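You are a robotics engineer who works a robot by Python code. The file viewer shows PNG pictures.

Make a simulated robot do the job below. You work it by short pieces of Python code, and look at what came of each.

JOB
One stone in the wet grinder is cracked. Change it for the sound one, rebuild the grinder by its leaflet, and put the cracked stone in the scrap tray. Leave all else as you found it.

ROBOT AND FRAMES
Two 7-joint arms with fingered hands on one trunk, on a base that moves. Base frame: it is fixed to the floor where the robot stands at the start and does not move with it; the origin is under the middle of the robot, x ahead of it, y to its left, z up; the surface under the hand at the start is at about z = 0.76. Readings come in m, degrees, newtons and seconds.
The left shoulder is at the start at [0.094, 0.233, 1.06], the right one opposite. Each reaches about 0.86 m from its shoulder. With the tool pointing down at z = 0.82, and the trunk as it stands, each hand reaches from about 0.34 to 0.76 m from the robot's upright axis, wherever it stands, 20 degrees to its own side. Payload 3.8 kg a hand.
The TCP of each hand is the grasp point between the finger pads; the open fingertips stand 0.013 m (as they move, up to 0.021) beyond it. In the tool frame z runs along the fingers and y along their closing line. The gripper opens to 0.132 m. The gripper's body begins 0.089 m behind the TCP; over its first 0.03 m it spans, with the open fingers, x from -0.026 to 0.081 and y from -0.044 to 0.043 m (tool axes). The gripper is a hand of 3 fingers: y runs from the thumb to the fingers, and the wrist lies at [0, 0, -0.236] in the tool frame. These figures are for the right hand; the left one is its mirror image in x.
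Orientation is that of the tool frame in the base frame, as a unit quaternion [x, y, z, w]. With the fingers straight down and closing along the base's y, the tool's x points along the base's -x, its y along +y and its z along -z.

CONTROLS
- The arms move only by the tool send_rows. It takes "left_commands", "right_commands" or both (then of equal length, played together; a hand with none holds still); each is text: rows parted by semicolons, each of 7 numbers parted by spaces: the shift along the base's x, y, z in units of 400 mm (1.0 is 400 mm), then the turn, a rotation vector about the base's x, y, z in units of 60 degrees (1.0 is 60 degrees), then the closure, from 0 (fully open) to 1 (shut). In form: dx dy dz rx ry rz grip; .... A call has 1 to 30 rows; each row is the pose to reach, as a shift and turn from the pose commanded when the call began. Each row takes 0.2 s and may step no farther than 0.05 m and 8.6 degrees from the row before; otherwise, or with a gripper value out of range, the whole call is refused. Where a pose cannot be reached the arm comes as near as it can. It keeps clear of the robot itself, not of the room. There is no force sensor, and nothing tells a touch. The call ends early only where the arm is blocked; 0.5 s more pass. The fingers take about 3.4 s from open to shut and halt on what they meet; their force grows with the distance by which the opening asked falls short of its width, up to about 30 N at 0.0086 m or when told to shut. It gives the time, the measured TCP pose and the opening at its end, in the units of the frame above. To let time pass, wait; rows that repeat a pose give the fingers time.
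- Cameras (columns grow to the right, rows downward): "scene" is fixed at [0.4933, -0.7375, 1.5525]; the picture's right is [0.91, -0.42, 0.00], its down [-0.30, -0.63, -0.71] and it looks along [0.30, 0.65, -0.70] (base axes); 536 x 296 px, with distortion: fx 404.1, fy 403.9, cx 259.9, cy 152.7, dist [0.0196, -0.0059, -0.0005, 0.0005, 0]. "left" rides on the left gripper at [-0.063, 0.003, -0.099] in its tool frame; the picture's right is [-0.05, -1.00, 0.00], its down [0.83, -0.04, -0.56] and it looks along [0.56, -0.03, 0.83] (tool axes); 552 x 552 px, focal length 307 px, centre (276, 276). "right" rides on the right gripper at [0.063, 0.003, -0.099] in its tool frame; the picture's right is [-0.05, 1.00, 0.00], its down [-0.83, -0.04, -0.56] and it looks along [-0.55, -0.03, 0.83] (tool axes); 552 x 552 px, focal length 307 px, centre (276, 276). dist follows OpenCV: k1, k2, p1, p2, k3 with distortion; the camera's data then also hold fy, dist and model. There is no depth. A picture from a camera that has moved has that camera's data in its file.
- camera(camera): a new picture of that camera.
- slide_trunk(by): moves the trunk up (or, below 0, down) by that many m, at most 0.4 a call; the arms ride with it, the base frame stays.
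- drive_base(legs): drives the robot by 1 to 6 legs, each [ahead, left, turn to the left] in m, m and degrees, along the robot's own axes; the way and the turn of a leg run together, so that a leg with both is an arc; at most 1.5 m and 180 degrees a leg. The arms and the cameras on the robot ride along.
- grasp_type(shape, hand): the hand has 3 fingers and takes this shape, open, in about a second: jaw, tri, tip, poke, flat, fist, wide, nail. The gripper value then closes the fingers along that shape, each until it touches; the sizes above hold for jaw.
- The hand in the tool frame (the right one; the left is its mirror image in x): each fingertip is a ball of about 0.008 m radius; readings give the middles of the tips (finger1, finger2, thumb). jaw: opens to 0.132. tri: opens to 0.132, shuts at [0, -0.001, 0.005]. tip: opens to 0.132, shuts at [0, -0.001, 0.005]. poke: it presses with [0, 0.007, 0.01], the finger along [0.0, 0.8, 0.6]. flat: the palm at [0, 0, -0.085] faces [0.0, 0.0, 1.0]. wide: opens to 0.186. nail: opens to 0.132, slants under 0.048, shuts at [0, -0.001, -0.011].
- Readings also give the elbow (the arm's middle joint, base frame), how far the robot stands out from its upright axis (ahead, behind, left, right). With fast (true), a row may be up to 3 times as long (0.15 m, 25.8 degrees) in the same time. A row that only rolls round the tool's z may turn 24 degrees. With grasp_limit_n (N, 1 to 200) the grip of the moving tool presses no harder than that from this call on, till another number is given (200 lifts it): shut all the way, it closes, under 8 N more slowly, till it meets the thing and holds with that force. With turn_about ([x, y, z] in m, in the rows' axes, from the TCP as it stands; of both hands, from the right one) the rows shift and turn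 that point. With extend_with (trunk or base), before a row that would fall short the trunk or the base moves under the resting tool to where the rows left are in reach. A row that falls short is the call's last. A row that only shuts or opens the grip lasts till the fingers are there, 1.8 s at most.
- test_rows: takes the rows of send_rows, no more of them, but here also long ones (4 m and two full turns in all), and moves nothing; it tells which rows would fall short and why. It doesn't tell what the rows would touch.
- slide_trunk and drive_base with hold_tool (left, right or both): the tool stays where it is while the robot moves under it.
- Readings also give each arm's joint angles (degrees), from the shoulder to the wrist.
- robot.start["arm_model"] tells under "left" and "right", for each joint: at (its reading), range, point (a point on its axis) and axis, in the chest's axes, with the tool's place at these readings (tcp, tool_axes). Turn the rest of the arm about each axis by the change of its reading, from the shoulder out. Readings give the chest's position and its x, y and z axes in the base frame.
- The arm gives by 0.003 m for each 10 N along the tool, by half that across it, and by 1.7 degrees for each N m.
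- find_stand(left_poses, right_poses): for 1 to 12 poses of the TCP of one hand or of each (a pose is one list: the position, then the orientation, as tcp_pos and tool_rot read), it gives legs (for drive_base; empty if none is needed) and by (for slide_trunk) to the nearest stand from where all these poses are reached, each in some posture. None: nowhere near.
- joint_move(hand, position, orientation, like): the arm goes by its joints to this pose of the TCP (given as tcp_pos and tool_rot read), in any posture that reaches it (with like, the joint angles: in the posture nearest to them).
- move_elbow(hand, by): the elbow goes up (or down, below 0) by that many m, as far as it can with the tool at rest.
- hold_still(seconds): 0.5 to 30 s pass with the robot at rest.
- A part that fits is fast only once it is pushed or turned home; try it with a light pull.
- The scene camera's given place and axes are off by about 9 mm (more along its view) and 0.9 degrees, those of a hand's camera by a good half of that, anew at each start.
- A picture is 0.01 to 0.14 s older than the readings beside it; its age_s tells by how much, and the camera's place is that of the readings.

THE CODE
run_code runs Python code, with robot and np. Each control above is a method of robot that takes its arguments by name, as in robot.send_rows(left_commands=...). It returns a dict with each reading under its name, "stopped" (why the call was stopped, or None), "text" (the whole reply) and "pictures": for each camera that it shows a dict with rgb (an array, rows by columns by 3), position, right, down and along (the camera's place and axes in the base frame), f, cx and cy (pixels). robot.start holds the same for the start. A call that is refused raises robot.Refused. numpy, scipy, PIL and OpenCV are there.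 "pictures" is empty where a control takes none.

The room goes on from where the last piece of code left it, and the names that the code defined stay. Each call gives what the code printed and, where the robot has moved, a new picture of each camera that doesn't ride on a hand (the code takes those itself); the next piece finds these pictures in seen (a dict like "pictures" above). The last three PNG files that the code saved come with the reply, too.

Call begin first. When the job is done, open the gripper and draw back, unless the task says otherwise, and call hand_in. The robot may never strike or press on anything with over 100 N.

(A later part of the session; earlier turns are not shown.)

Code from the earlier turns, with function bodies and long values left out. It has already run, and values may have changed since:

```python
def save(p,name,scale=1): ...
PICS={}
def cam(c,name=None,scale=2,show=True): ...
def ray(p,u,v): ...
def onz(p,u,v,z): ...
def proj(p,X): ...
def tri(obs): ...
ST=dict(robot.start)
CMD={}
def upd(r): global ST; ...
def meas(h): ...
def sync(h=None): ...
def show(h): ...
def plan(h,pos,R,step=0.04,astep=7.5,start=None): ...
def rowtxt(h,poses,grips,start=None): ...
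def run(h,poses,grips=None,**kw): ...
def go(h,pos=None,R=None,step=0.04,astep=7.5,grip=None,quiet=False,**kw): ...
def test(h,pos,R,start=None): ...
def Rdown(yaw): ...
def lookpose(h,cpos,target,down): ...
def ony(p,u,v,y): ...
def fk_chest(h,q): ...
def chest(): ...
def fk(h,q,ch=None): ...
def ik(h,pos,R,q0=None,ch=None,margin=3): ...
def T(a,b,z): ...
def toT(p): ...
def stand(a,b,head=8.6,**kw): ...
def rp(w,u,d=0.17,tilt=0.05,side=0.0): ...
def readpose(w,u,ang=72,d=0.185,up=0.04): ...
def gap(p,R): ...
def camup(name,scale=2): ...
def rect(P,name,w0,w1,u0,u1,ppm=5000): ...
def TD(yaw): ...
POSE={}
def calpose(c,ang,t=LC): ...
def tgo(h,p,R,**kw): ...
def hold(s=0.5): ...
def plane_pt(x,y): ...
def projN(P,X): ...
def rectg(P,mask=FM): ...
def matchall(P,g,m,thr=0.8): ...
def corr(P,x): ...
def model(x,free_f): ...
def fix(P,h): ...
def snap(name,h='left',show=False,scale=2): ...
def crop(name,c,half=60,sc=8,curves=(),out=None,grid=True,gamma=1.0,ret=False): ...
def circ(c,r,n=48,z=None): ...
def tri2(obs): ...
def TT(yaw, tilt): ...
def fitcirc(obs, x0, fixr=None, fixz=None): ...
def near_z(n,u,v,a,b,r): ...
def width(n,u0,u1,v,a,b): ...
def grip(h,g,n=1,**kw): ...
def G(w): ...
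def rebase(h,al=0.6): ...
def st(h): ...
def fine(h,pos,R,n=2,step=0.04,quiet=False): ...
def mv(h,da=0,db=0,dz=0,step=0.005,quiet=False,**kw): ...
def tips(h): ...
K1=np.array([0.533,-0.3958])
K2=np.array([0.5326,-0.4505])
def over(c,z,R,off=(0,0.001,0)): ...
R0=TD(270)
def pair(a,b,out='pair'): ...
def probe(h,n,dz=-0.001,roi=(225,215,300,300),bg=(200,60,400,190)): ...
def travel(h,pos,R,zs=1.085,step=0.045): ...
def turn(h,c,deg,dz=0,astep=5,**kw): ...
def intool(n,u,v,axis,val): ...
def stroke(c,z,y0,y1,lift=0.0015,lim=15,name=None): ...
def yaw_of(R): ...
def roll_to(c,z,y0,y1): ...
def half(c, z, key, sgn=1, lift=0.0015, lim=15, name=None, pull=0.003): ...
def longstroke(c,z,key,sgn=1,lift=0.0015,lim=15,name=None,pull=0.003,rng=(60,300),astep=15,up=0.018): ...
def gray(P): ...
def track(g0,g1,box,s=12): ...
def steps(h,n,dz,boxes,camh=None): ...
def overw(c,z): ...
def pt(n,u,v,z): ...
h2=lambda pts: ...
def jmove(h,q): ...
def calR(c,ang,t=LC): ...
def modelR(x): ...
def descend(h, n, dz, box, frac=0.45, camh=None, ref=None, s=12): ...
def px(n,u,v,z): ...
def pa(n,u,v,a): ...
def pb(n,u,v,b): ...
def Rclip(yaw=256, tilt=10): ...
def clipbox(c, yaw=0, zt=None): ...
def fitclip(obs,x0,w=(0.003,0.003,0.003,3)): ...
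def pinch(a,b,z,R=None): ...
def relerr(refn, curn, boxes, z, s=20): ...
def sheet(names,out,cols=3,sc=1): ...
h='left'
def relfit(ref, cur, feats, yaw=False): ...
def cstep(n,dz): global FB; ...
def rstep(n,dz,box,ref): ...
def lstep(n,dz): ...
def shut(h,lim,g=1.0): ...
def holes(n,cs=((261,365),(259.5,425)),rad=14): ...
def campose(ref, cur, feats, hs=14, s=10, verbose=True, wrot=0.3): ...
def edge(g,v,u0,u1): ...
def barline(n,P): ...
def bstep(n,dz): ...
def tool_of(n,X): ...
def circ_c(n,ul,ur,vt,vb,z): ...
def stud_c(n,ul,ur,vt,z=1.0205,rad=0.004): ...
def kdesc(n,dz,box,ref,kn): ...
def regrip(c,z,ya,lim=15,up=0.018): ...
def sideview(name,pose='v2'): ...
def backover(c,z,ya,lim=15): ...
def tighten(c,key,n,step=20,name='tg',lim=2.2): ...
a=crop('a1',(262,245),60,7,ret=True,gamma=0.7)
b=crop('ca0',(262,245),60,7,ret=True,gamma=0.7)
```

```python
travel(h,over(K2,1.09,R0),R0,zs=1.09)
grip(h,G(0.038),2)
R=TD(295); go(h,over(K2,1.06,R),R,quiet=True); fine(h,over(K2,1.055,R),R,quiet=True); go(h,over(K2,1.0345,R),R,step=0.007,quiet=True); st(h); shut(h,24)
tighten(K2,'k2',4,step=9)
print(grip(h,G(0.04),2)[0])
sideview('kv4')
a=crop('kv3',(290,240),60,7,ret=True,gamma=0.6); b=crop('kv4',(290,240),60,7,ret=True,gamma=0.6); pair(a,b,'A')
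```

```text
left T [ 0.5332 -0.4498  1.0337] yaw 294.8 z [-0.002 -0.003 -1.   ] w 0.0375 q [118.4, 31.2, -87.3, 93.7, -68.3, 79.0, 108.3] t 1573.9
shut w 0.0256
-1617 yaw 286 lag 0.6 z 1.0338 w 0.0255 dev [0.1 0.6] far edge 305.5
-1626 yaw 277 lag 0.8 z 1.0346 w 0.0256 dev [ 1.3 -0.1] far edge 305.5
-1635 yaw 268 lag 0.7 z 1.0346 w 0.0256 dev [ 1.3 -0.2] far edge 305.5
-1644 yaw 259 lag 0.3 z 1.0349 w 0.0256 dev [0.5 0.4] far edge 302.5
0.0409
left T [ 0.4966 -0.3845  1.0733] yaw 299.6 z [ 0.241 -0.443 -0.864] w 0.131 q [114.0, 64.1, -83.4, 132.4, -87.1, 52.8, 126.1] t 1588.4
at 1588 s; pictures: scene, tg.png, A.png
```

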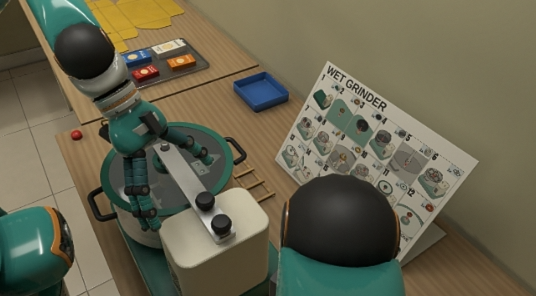

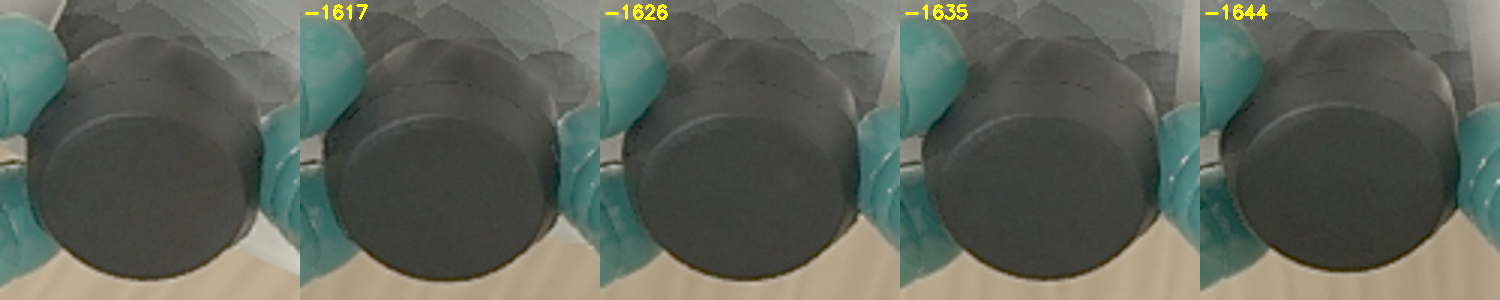

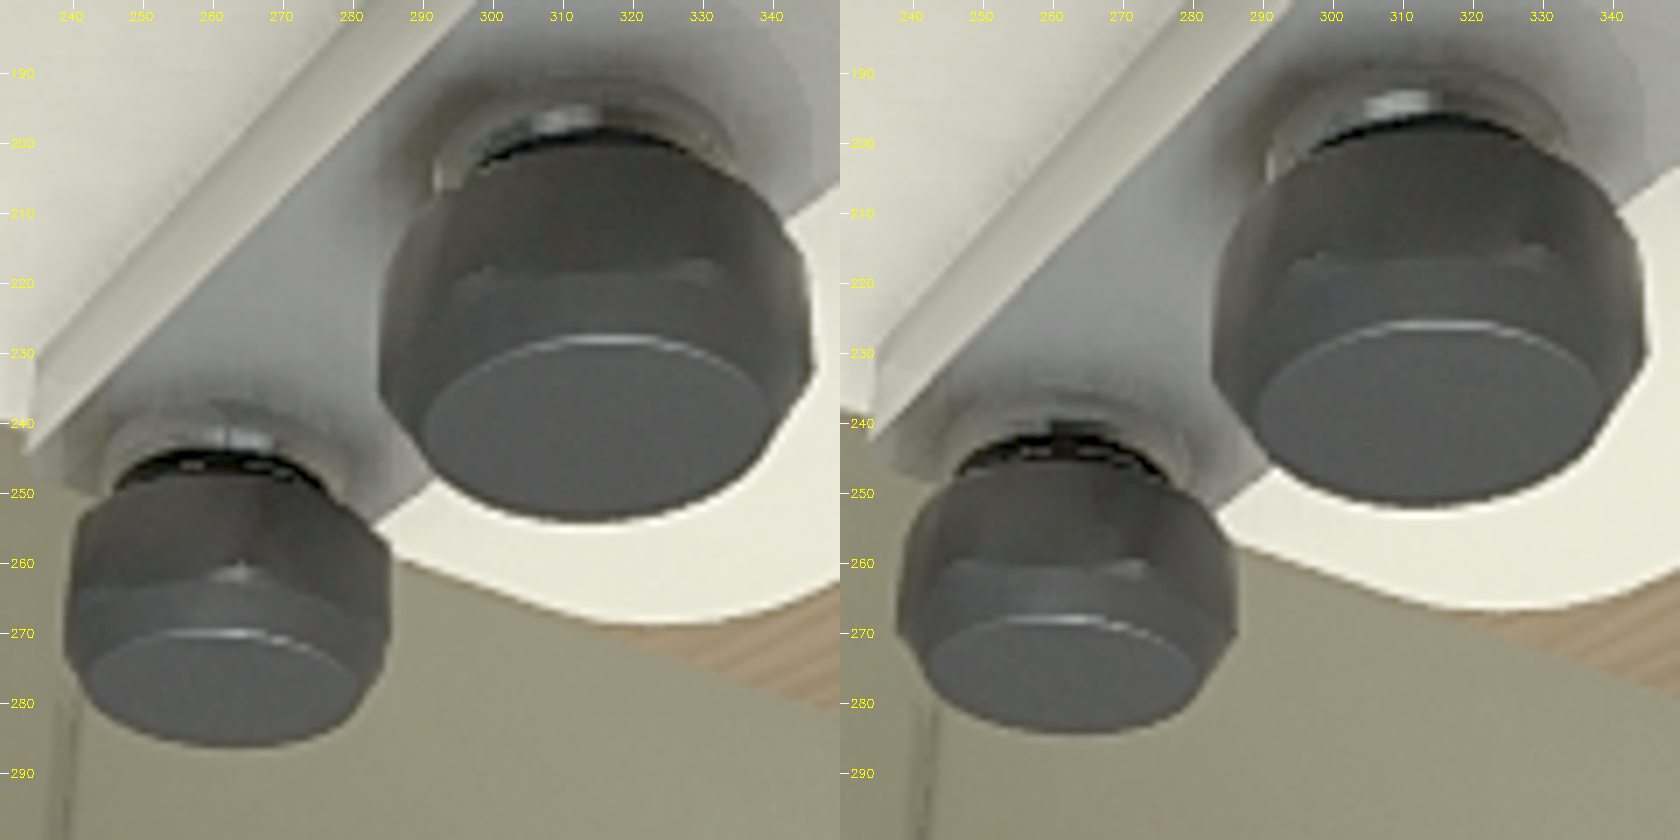

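```python
go(h,CMD[h][0]+[0,0,0.02],None,quiet=True); go(h,T(0.50,-0.30,1.10),R0,quiet=True)
grip(h,G(0.05),2)
travel(h,T(0.4118,0.2255,0.815),R0,zs=1.09)
fine(h,T(0.4118,0.2255,0.794),R0,step=0.008)
snap('ca0')
d,_=relerr('a1','ca0',[(234,205,292,270)],1.03) if False else (None,None)
t=track(gray(PICS['a1']),gray(PICS['ca0']),(240,208,286,232),10); print(t)
mv(h,dz=-0.0197,step=0.005)
snap('ca1')
a=crop('a2',(262,260),60,7,ret=True,gamma=0.7); b=crop('ca1',(262,260),60,7,ret=True,gamma=0.7); pair(a,b,'A')
```

```text
left T [0.4113 0.2263 0.793 ] yaw 270.2 z [ 0.003 -0.    -1.   ] w 0.0507 q [76.9, 103.0, -119.3, 89.6, -65.2, 40.0, -13.1] t 1599.8
[-0.52 -0.2   0.57]
left T [0.4119 0.2267 0.7742] yaw 270.1 z [ 0.  0. -1.] w 0.0507 q [74.2, 100.2, -119.6, 87.7, -63.2, 37.1, -14.2] t 1601.1
at 1601 s; pictures: scene, A.png
```

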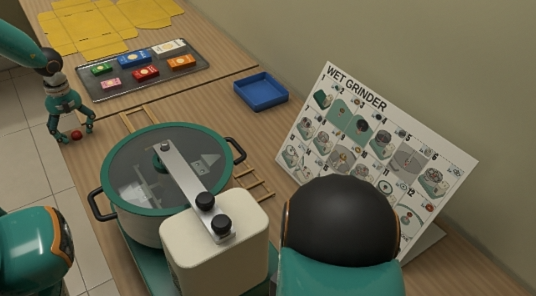

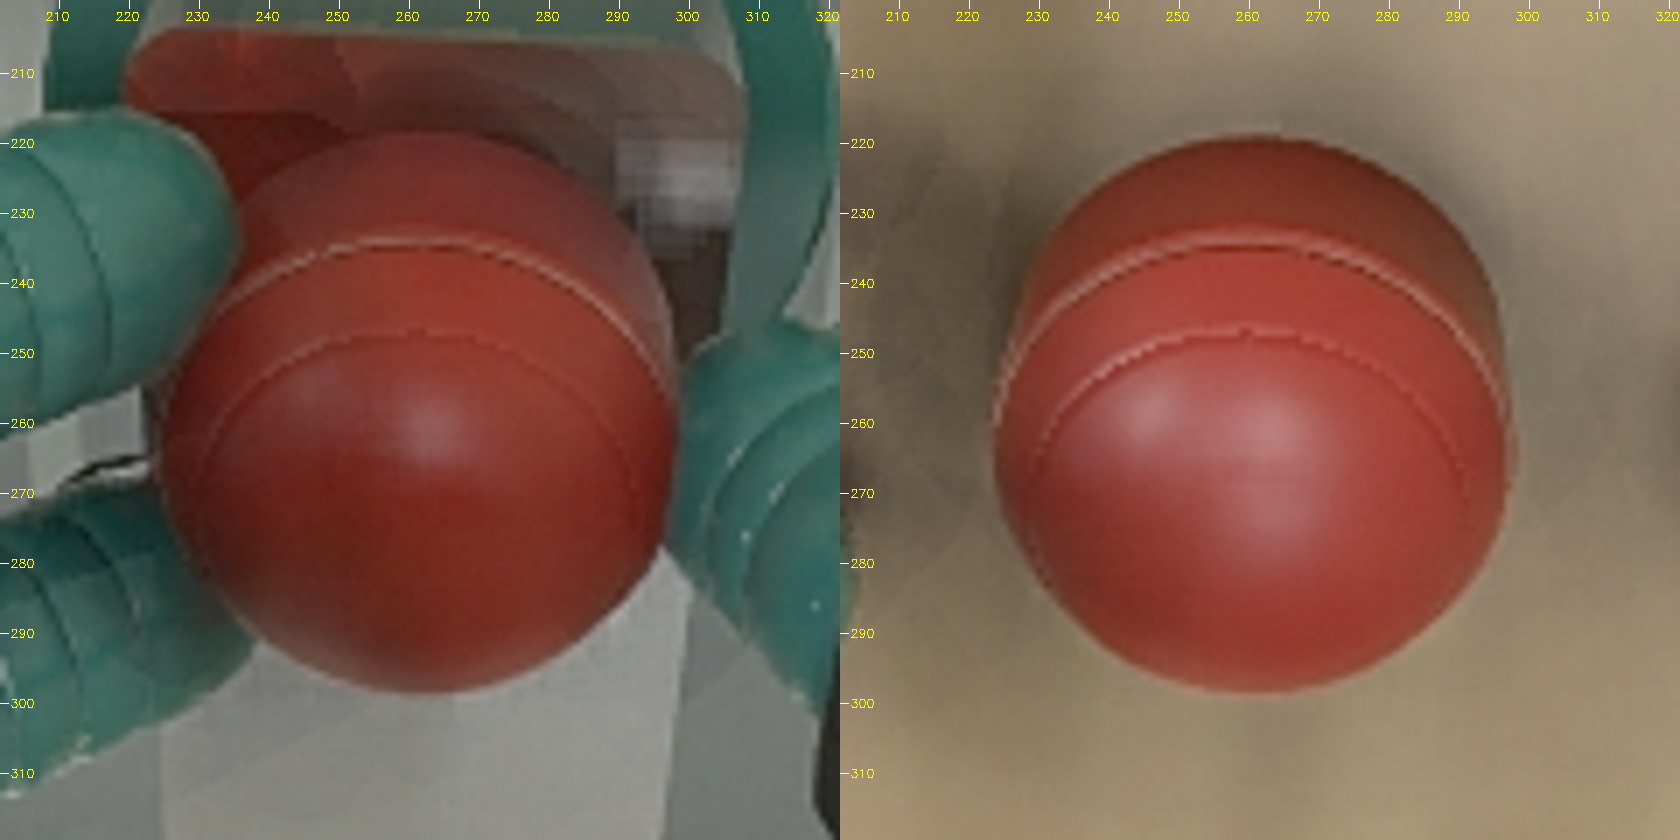

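```python
shut(h,12); snap('ca2')
mv(h,dz=0.02,step=0.005); snap('ca3')
t=track(gray(PICS['ca2']),gray(PICS['ca3']),(236,226,288,290),8); print(t,ST['left_gripper_width'])
if np.hypot(t[0],t[1])<3:
    mv(h,dz=1.08-CMD[h][0][2],step=0.04,quiet=True)
    go(h,T(0.5347,-0.2262,1.08),R0,step=0.04,quiet=True)
    fine(h,T(0.5347,-0.2262,1.062),R0,step=0.008)
    snap('ca4')
    fine(h,T(0.5347,-0.2262,1.0501),R0,step=0.008)
    snap('ca5')
    a=crop('ca4',(262,245),60,7,ret=True,gamma=0.7); b=crop('ca5',(262,245),60,7,ret=True,gamma=0.7); pair(a,b,'A')
    sheet(['a1','ca5'],'B',cols=2,sc=1.5)
```

```text
shut w 0.0224
left T [0.4107 0.2267 0.7961] yaw 270.1 z [ 0.  0. -1.] w 0.0224 q [76.2, 103.1, -118.4, 89.7, -65.4, 40.3, -13.0] t 1604.8
[-0.11 -0.06  0.94] 0.0224
left T [ 0.5345 -0.2261  1.0614] yaw 270.1 z [ 0.  0. -1.] w 0.0215 q [110.5, 68.9, -83.3, 115.1, -69.9, 85.6, 68.0] t 1611.6
left T [ 0.5343 -0.2268  1.0497] yaw 270.2 z [ 0.  0. -1.] w 0.0215 q [109.3, 68.7, -83.8, 115.8, -71.3, 84.3, 68.5] t 1613.2
at 1613 s; pictures: scene, A.png, B.png
```

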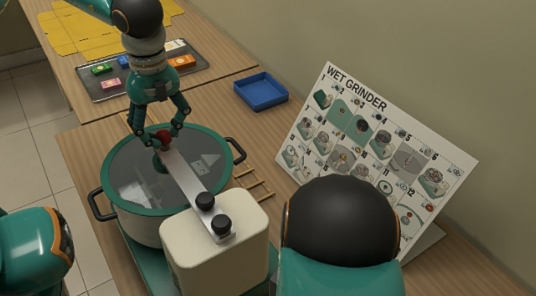

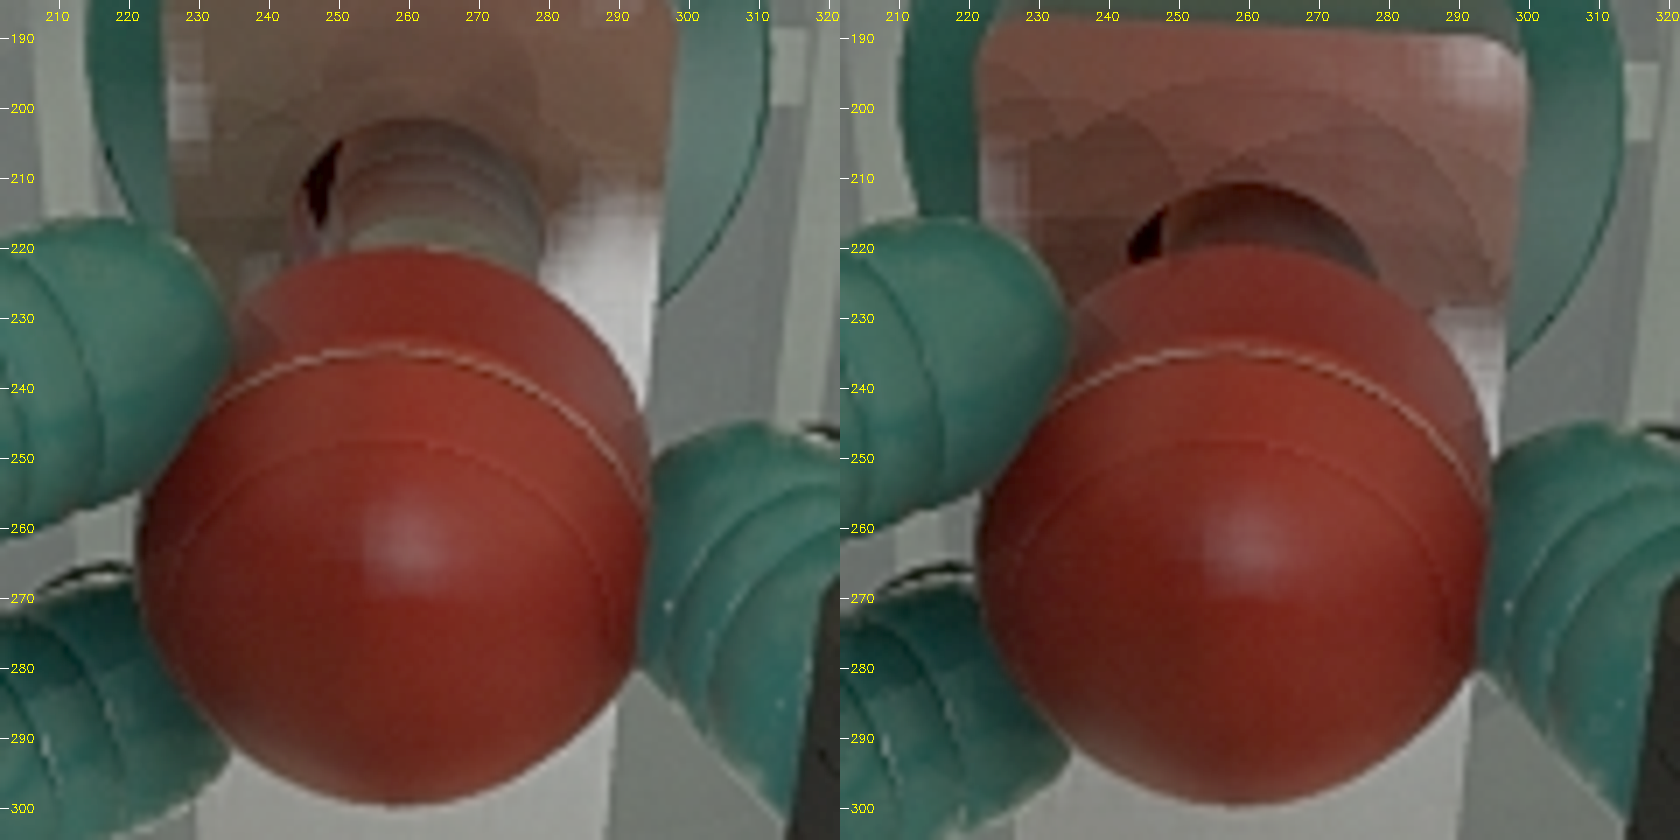

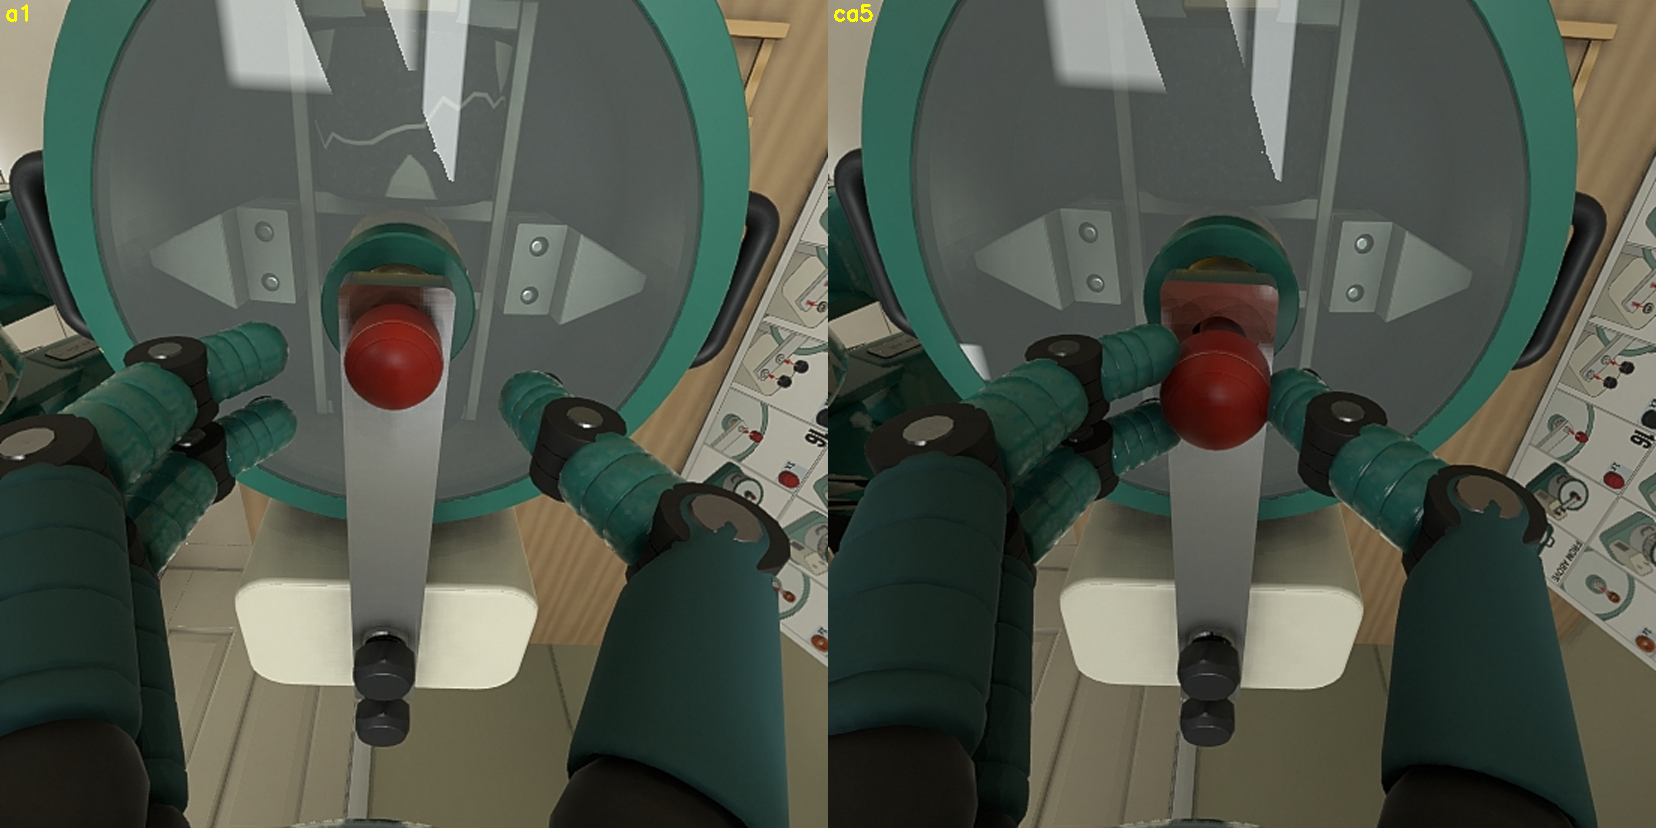

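```python
mv(h,da=0.0014,db=0.0009,quiet=True)
snap('ca6')
def cdesc(n,dz,box,ref,kn):
    g=gray(snap('pr')); box=list(box); slow=0; gk=gray(PICS[kn])
    for i in range(n):
        mv(h,dz=dz,quiet=True); g1=gray(snap('pr')); t=track(g,g1,box,8); g=g1
        if np.isfinite(t[0]): box=[box[0]+int(round(t[0])),box[1]+int(round(t[1])),box[2]+int(round(t[0])),box[3]+int(round(t[1]))]
        tk=track(gk,g1,(234,228,284,256),6)
        print('cmd %.4f meas %.4f w %.4f'%(CMD[h][0][2],ST[h+'_tcp_pos'][2],ST[h+'_gripper_width']),'bg',t,'cap',tk)
        slow=slow+1 if np.hypot(t[0],t[1])<0.4*ref else 0
        if slow>=2: return True
    return False
cdesc(14,-0.002,(228,418,282,502),2.7,'ca6')
snap('ca7')
a=crop('a2',(262,255),60,7,ret=True,gamma=0.7); b=crop('ca7',(262,255),60,7,ret=True,gamma=0.7); pair(a,b,'A')
```

```text
cmd 1.0481 meas 1.0487 w 0.0215 bg [-0.73  2.03  0.98] cap [-0.02  0.01  0.99]
cmd 1.0461 meas 1.0459 w 0.0215 bg [-0.37  3.49  0.96] cap [-0.02  0.01  0.99]
cmd 1.0441 meas 1.0425 w 0.0215 bg [-0.11  2.92  0.99] cap [-0.02  0.01  0.99]
cmd 1.0421 meas 1.0397 w 0.0215 bg [-0.09  2.84  0.98] cap [0.   0.   0.98]
cmd 1.0401 meas 1.0396 w 0.0215 bg [-1.06  2.41  0.98] cap [-0.13  0.03  0.97]
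cmd 1.0381 meas 1.0364 w 0.0215 bg [-0.06  2.99  0.99] cap [-0.11  0.01  0.97]
cmd 1.0361 meas 1.0336 w 0.0215 bg [-0.1   3.09  0.98] cap [-0.05  0.    0.96]
cmd 1.0341 meas 1.0344 w 0.0215 bg [-0.14  1.86  0.99] cap [-0.06  0.    0.95]
cmd 1.0321 meas 1.0314 w 0.0215 bg [-0.18  3.52  0.97] cap [-0.06 -0.    0.94]
cmd 1.0301 meas 1.0304 w 0.0215 bg [-0.16  1.65  0.98] cap [-0.53  0.24  0.8 ]
cmd 1.0281 meas 1.0301 w 0.0215 bg [0.1  0.65 0.98] cap [-0.01  0.92  0.88]
cmd 1.0261 meas 1.0297 w 0.0218 bg [-0.13  0.51  0.98] cap [0.14 1.03 0.89]
at 1620 s; pictures: scene, A.png
```

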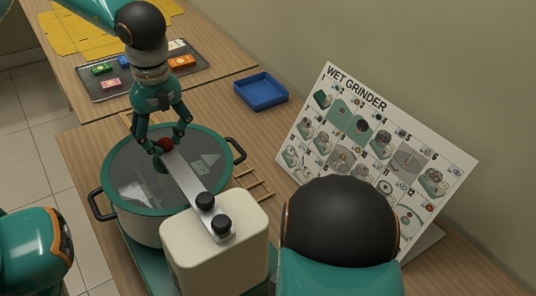

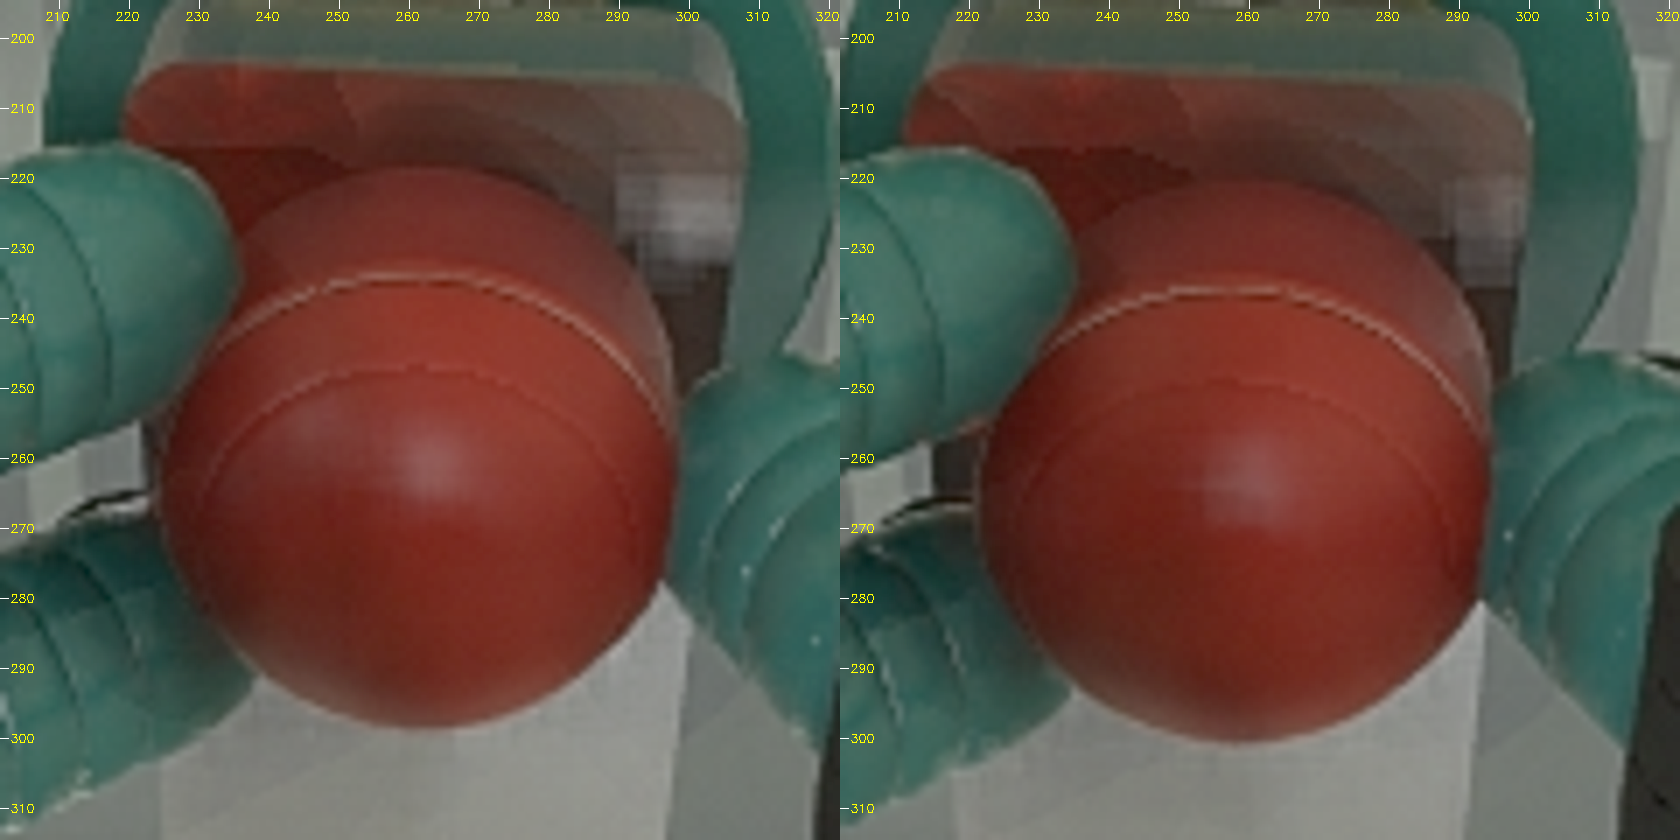

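```python
steps(h,1,-0.002,[(228,440,282,522),(234,228,284,256)])
mv(h,dz=1.0300-CMD[h][0][2],step=0.003); snap('ca8')
steps(h,3,0.001,[(228,440,282,522),(234,228,284,256)])
snap('ca9')
a=crop('ca8',(262,235),45,9,ret=True,gamma=0.7); b=crop('ca9',(262,235),45,9,ret=True,gamma=0.7); pair(a,b,'A')
```

```text
cmd 1.0241 meas 1.0294 w 0.0222 [0.3  0.53 0.97] [-0.01  0.1   0.94]
left T [ 0.5357 -0.227   1.0301] yaw 270.0 z [-0.001  0.002 -1.   ] w 0.0217 q [107.2, 68.2, -84.5, 116.4, -73.5, 82.7, 69.0] t 1620.6
cmd 1.0310 meas 1.0303 w 0.0217 [ 0.16 -0.24  0.99] [-0.   -0.08  0.94]
cmd 1.0320 meas 1.0315 w 0.0216 [ 0.31 -1.75  0.97] [-0.1  -0.9   0.95]
cmd 1.0330 meas 1.0317 w 0.0216 [ 0.27 -2.19  0.98] [-0.15 -0.93  0.96]
at 1622 s; pictures: scene, A.png
```

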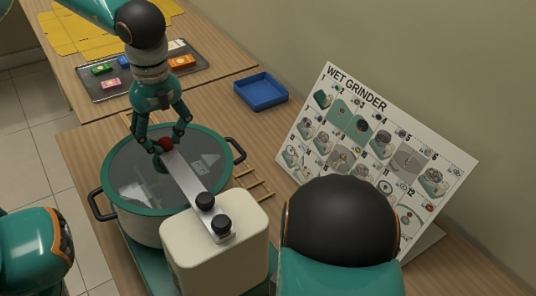

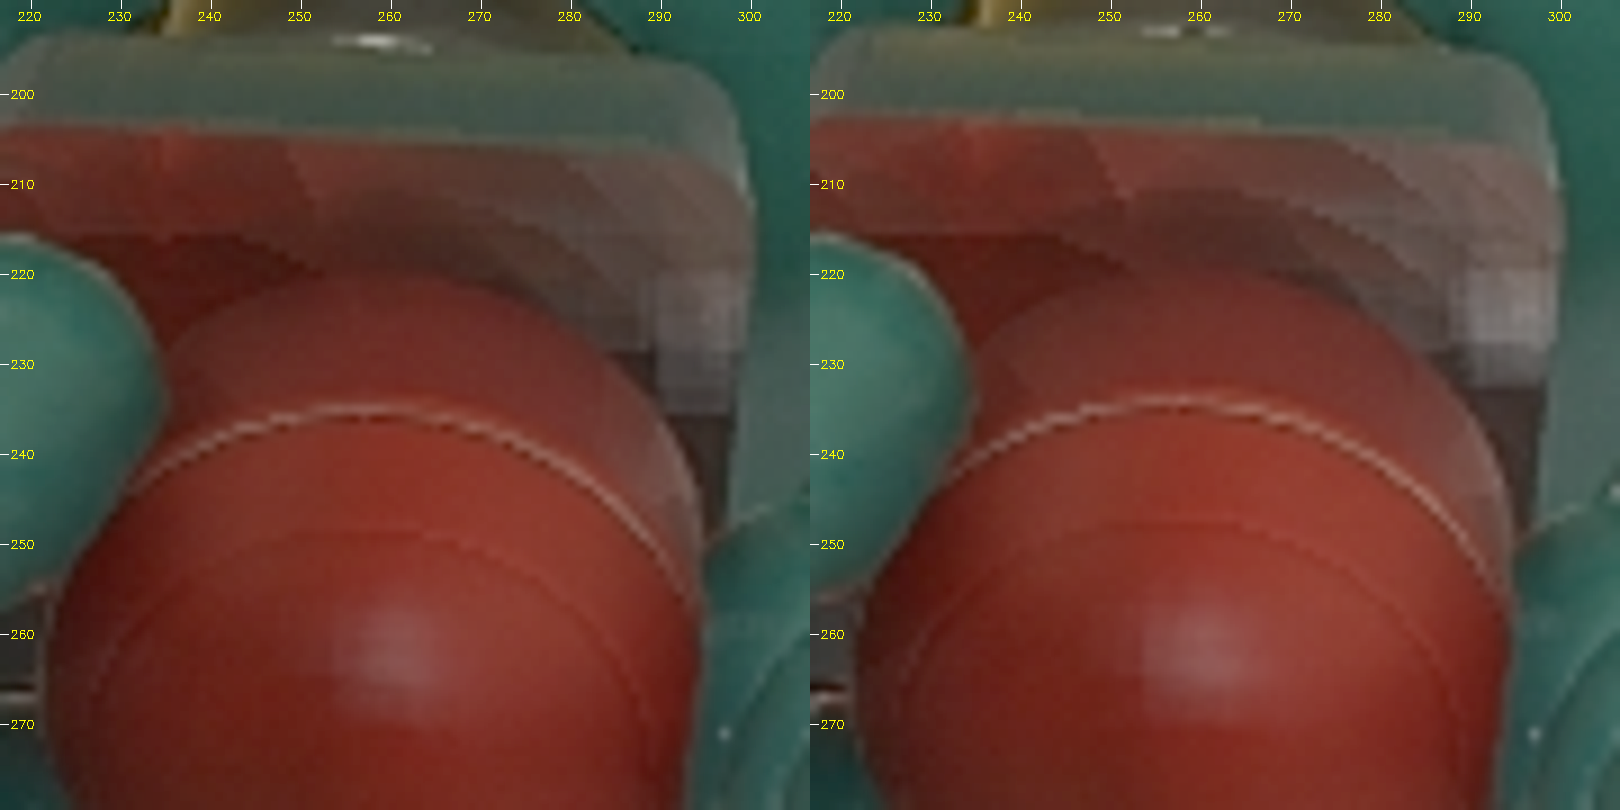

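```python
mv(h,dz=-0.004,quiet=True)
print(grip(h,G(0.055),2)[0])
mv(h,dz=0.05,step=0.012,quiet=True)
grip(h,0.0,1)
go(h,POSE['v1'][1]+[0,0,0.04],POSE['v1'][2],quiet=True); fine(h,POSE['v1'][1],POSE['v1'][2],step=0.012); snap('f1')
sheet(['v1','f1'],'A',cols=2,sc=1.5)
a=crop('v1',(262,250),80,5,ret=True,gamma=0.7); b=crop('f1',(262,250),80,5,ret=True,gamma=0.7); pair(a,b,'B')
go(h,POSE['v1'][1]+[0,0,0.06],POSE['v1'][2],quiet=True); go(h,T(0.55,-0.10,1.10),R0,quiet=True); st(h)
print(ST['robot x, y, heading'], [ (k,ST[k]) for k in ST if 'out' in k or 'ahead' in k or 'trunk' in k])
```

```text
0.0555
left T [ 0.5341 -0.1914  1.0363] yaw 270.1 z [-0.003 -0.567 -0.823] w 0.1312 q [88.2, 90.9, -76.2, 116.0, -50.7, 60.3, 34.8] t 1630.0
left T [ 0.5496 -0.1006  1.1006] yaw 270.0 z [ 0.     0.003 -1.   ] w 0.1312 q [106.0, 84.6, -78.6, 108.7, -69.1, 94.2, 47.3] t 1632.4
[0.1986, -0.3729, 9.0] [('trunk travel left (down, up)', [-0.475, 0.006]), ('stands out', [0.497, 0.28, 0.569, 0.589]), ("left joints allow a turn about the tool's z of", [220.0, -120.0]), ("right joints allow a turn about the tool's z of", [140.0, -200.0]), ('right hand out of reach, approached as far as the arm can', 'row 1')]
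at 1632 s; pictures: scene, A.png, B.png
```

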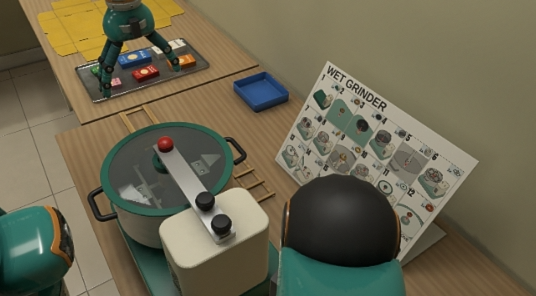

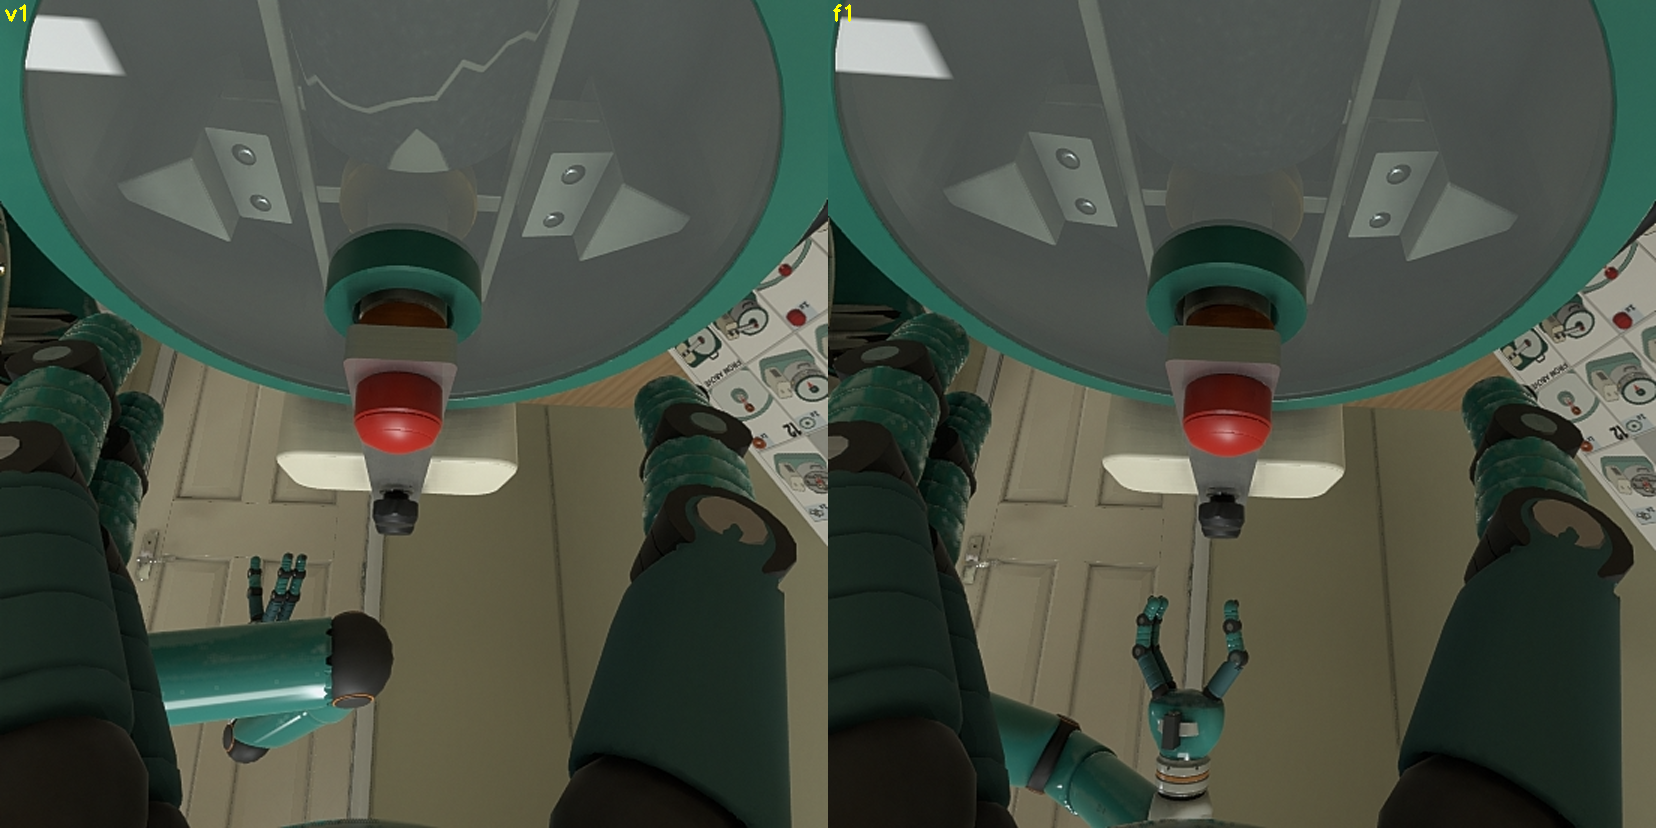

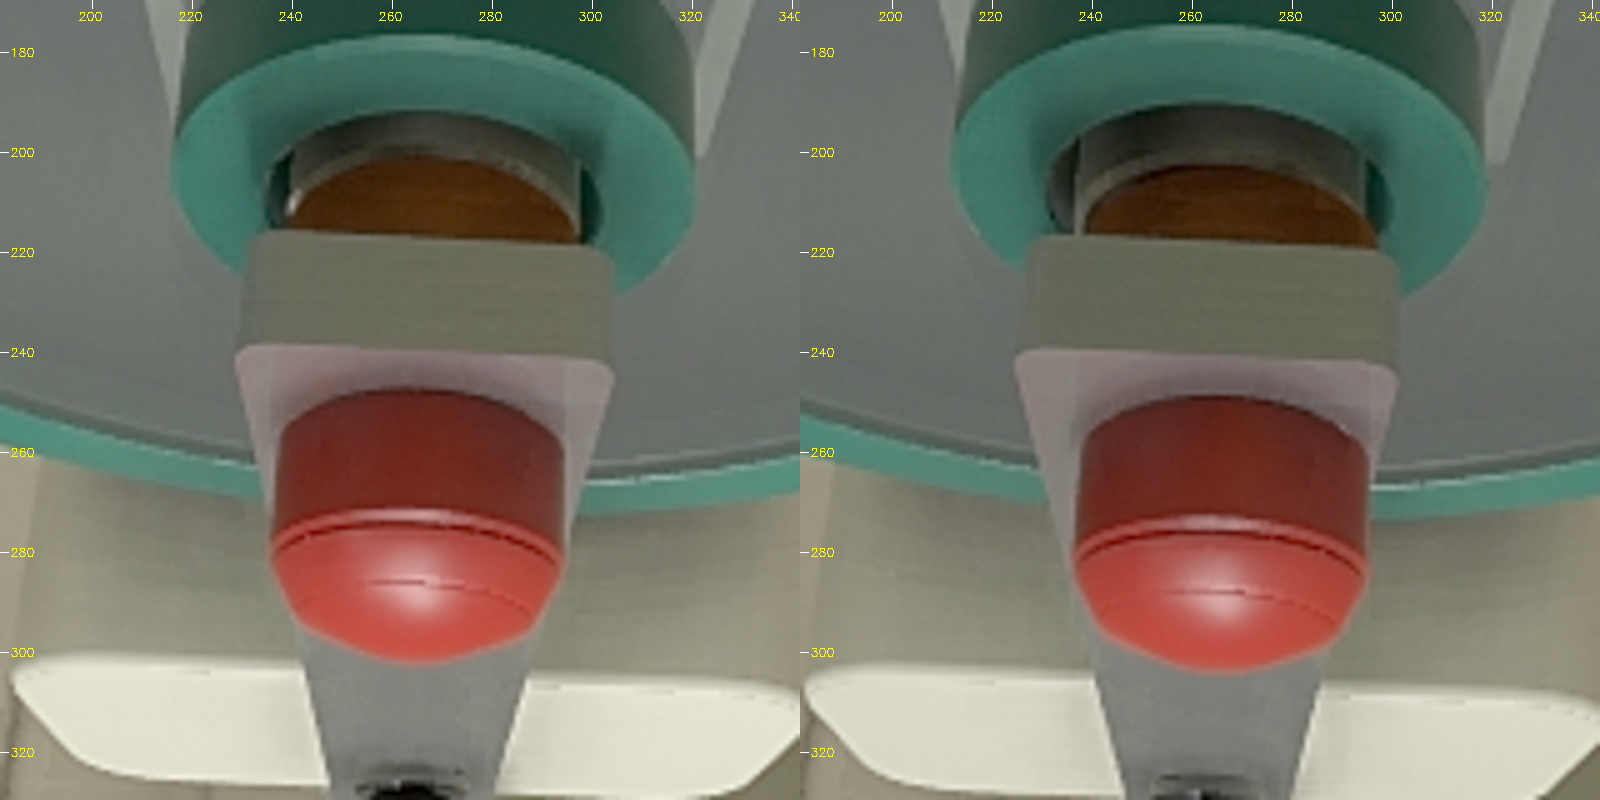

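```python
R=TT(345,10); p=T(0.70,0.08,1.05)
print(test(h,p,R)[:300])
tgo(h,p,R,quiet=True); st(h)
snap('tr0',show=True)
snap('scn','scene',show=True,scale=3)
```

```text
every row is in reach
left fingertips at the last pose, as now bent (base frame): [[0.662, 0.111, 1.043], [0.685, 0.108, 1.047], [0.69, 0.258, 1.046]]
left T [0.6992 0.0788 1.0496] yaw 345.2 z [ 0.166 -0.045 -0.985] w 0.1312 q [96.4, 78.1, -84.9, 63.4, -73.8, 81.5, 80.3] t 1635.0
at 1635 s; pictures: scene, tr0.png, scn.png
```

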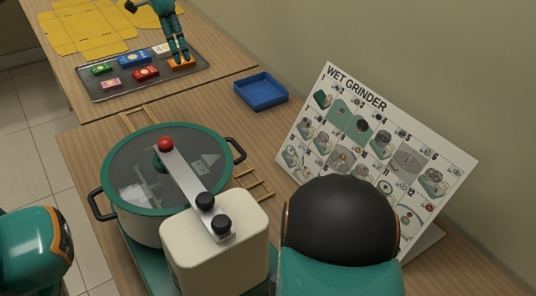

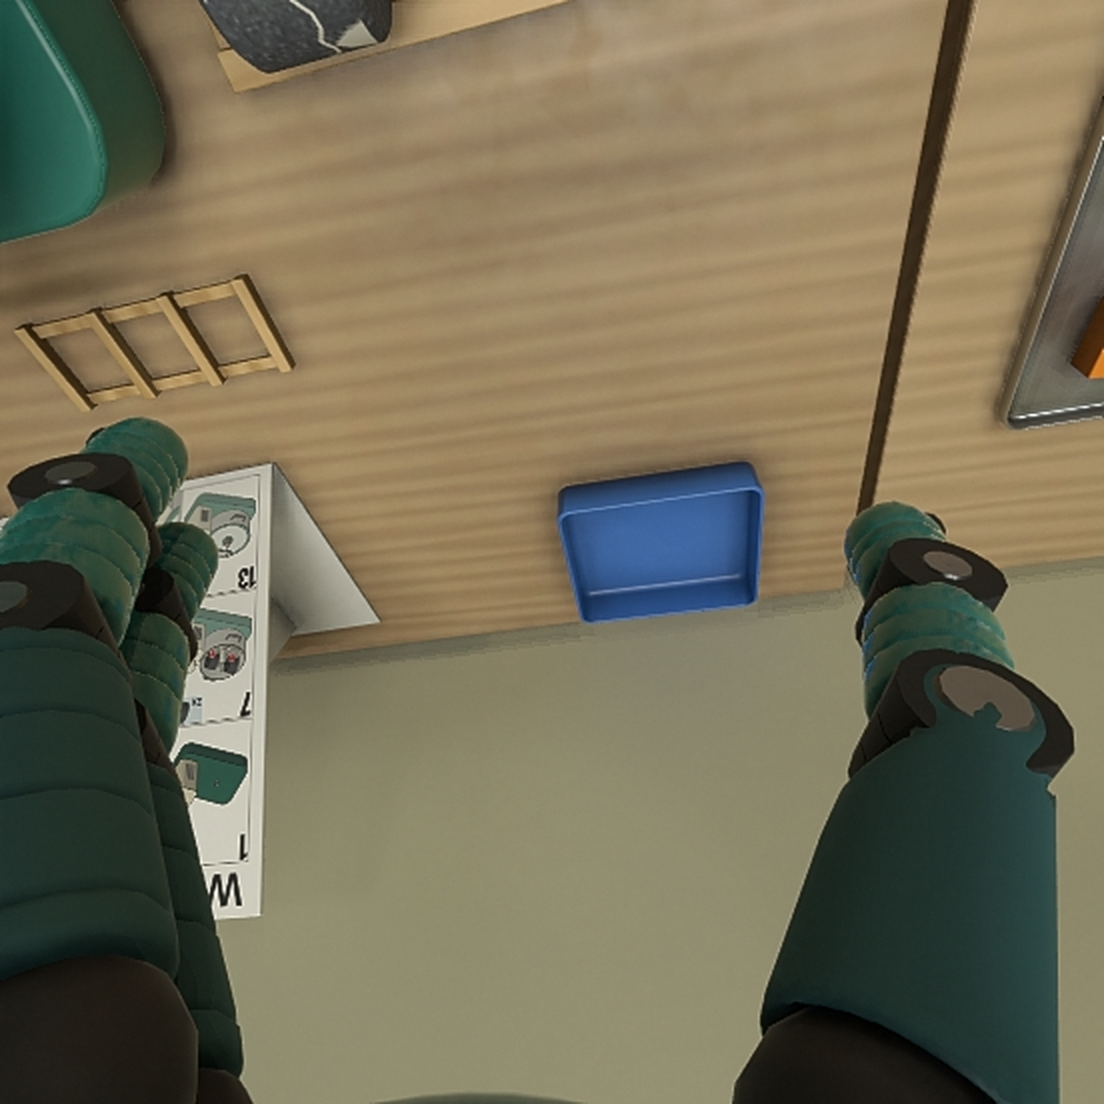

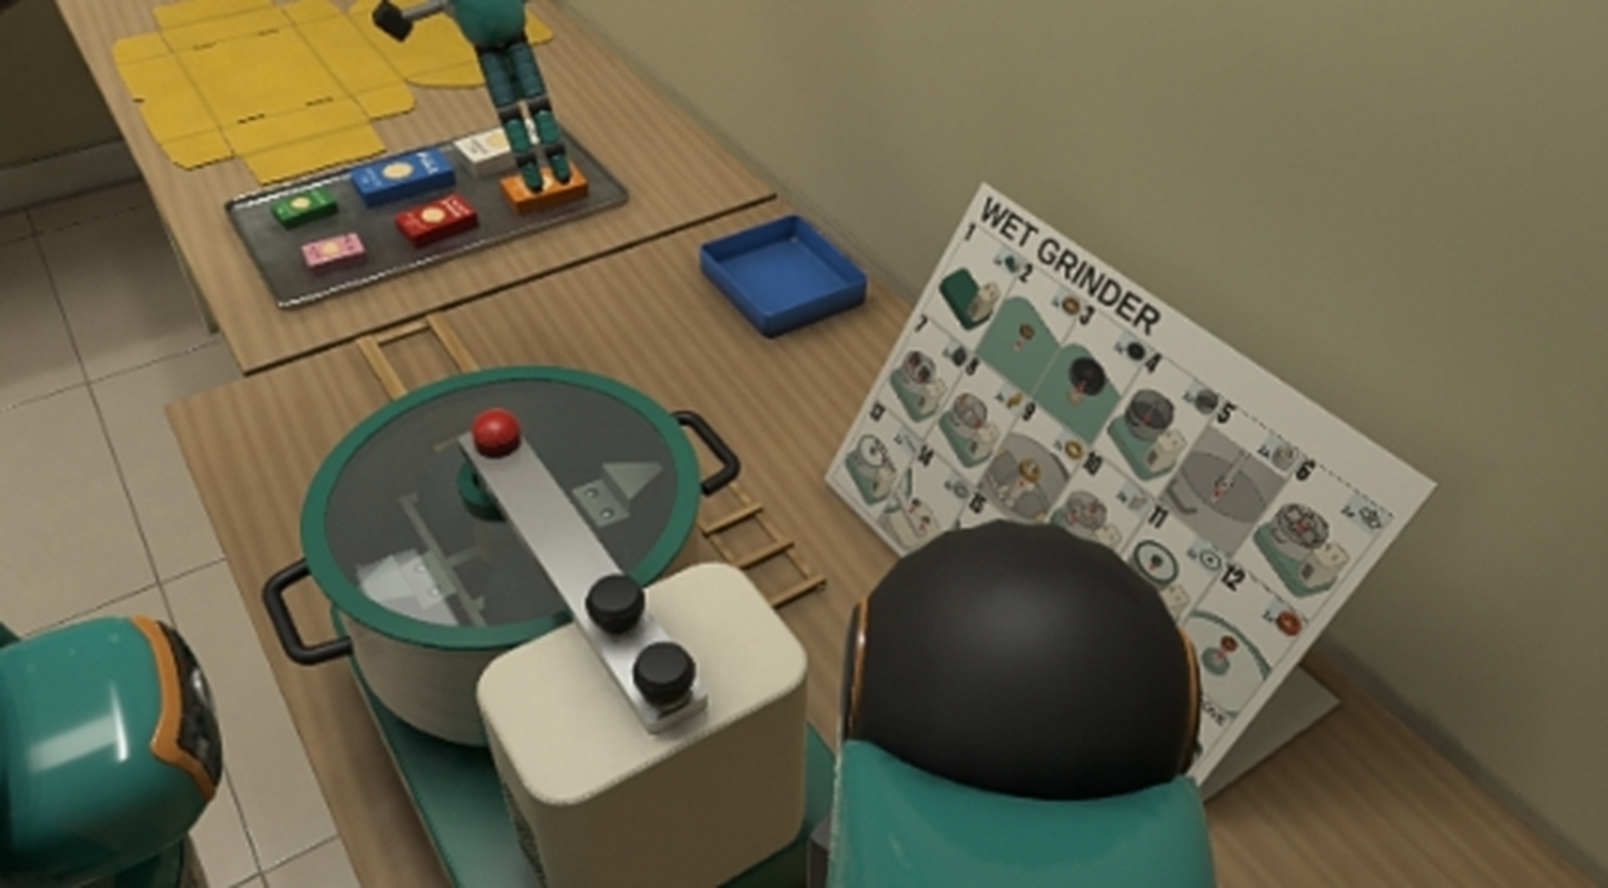

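```python
for nm,u,v in (('nl',563,486),('nr',750,463)): print(nm,np.round(pt('tr0',u,v,0.761),4))
A=pt('tr0',563,486,0.761); print('rim z',pa('tr0',560/2,515/2,A[0]))
for z in (0.788,):
    for nm,u,v in (('NL',559,515),('NR',763,487),('FL',583,623),('FR',758,602)): print(nm,np.round(pt('tr0',u,v,z),4))
print('wall',np.round(pt('tr0',500,634,0.761),4),np.round(pt('tr0',830,590,0.761),4))
print('leaflet',np.round(pt('tr0',274,463,0.761),4),np.round(pt('tr0',381,622,0.761),4))
X,e=tri([(PICS['tr0'],559/2,515/2),(PICS['scn'],769/3,312/3)]); print(toT(X),e)
X,e=tri([(PICS['tr0'],763/2,487/2),(PICS['scn'],700/3,243/3)]); print(toT(X),e)
X,e=tri([(PICS['tr0'],758/2,602/2),(PICS['scn'],798/3,214/3)]); print(toT(X),e)
X,e=tri([(PICS['tr0'],583/2,623/2),(PICS['scn'],868/3,274/3)]); print(toT(X),e)
print(ST['text'][-1500:])
```

```text
nl [0.9095 0.0457 0.761 ]
nr [0.9158 0.1864 0.761 ]
rim z [0.9095 0.0437 0.7954]
NL [0.9151 0.0415 0.788 ]
NR [0.9179 0.1897 0.788 ]
FL [1.0435 0.0375 0.788 ]
FR [1.0445 0.1891 0.788 ]
wall [ 1.0771 -0.0501  0.761 ] [1.073  0.2589 0.761 ]
leaflet [ 0.8453 -0.1633  0.761 ] [ 1.0372 -0.158   0.761 ]
[0.9233 0.0403 0.7793] [[0.0, 0.2], [-0.0, 0.1]]
[0.9313 0.1939 0.7737] [[0.1, 0.4], [-0.1, 0.1]]
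[1.0654 0.1935 0.7675] [[-0.6, -1.6], [0.4, -0.8]]
[1.0493 0.0366 0.7815] [[-0.3, -1.0], [0.3, -0.5]]
time: 1635.0
left_tcp_pos: [0.6795, 0.1825, 1.0496]
left_tool_rot: [0.995, -0.054, 0.086, 0.005]
left_gripper_width: 0.1312
left_shape: jaw
left_fingertips: [[-0.0118, 0.0735, 0.0055], [0.0115, 0.0738, 0.0044], [0.0003, -0.0751, 0.0035]]
left_joint angles: [96.4, 78.1, -84.9, 63.4, -73.8, 81.5, 80.3]
left_elbow: [0.343, 0.1424, 1.2704]
right_tcp_pos: [0.5993, -0.6176, 1.1023]
right_tool_rot: [0.861, -0.509, -0.001, 0.0]
right_gripper_width: 0.0789
right_shape: jaw
right_fingertips: [[0.0117, 0.0491, 0.005], [-0.0114, 0.0488, 0.0046], [0.0005, -0.0506, 0.0039]]
right_joint angles: [110.7, 93.1, -82.5, 119.9, -65.9, 92.5, 30.3]
right_elbow: [0.4196, -0.8563, 1.3126]
left joints allow a turn about the tool's z of: [250.0, -90.0]
trunk travel left (down, up): [-0.475, 0.006]
robot x, y, heading: [0.1985, -0.3729, 9.0]
stands out: [0.595, 0.28, 0.559, 0.589]
chest position: [0.1864, -0.3741, 1.1806]
chest axes: [[0.977, 0.1532, -0.1484], [-0.1549, 0.9879, -0.0001], [0.1466, 0.0231, 0.9889]]
at 1635 s; pictures: none, as the robot has not moved
```

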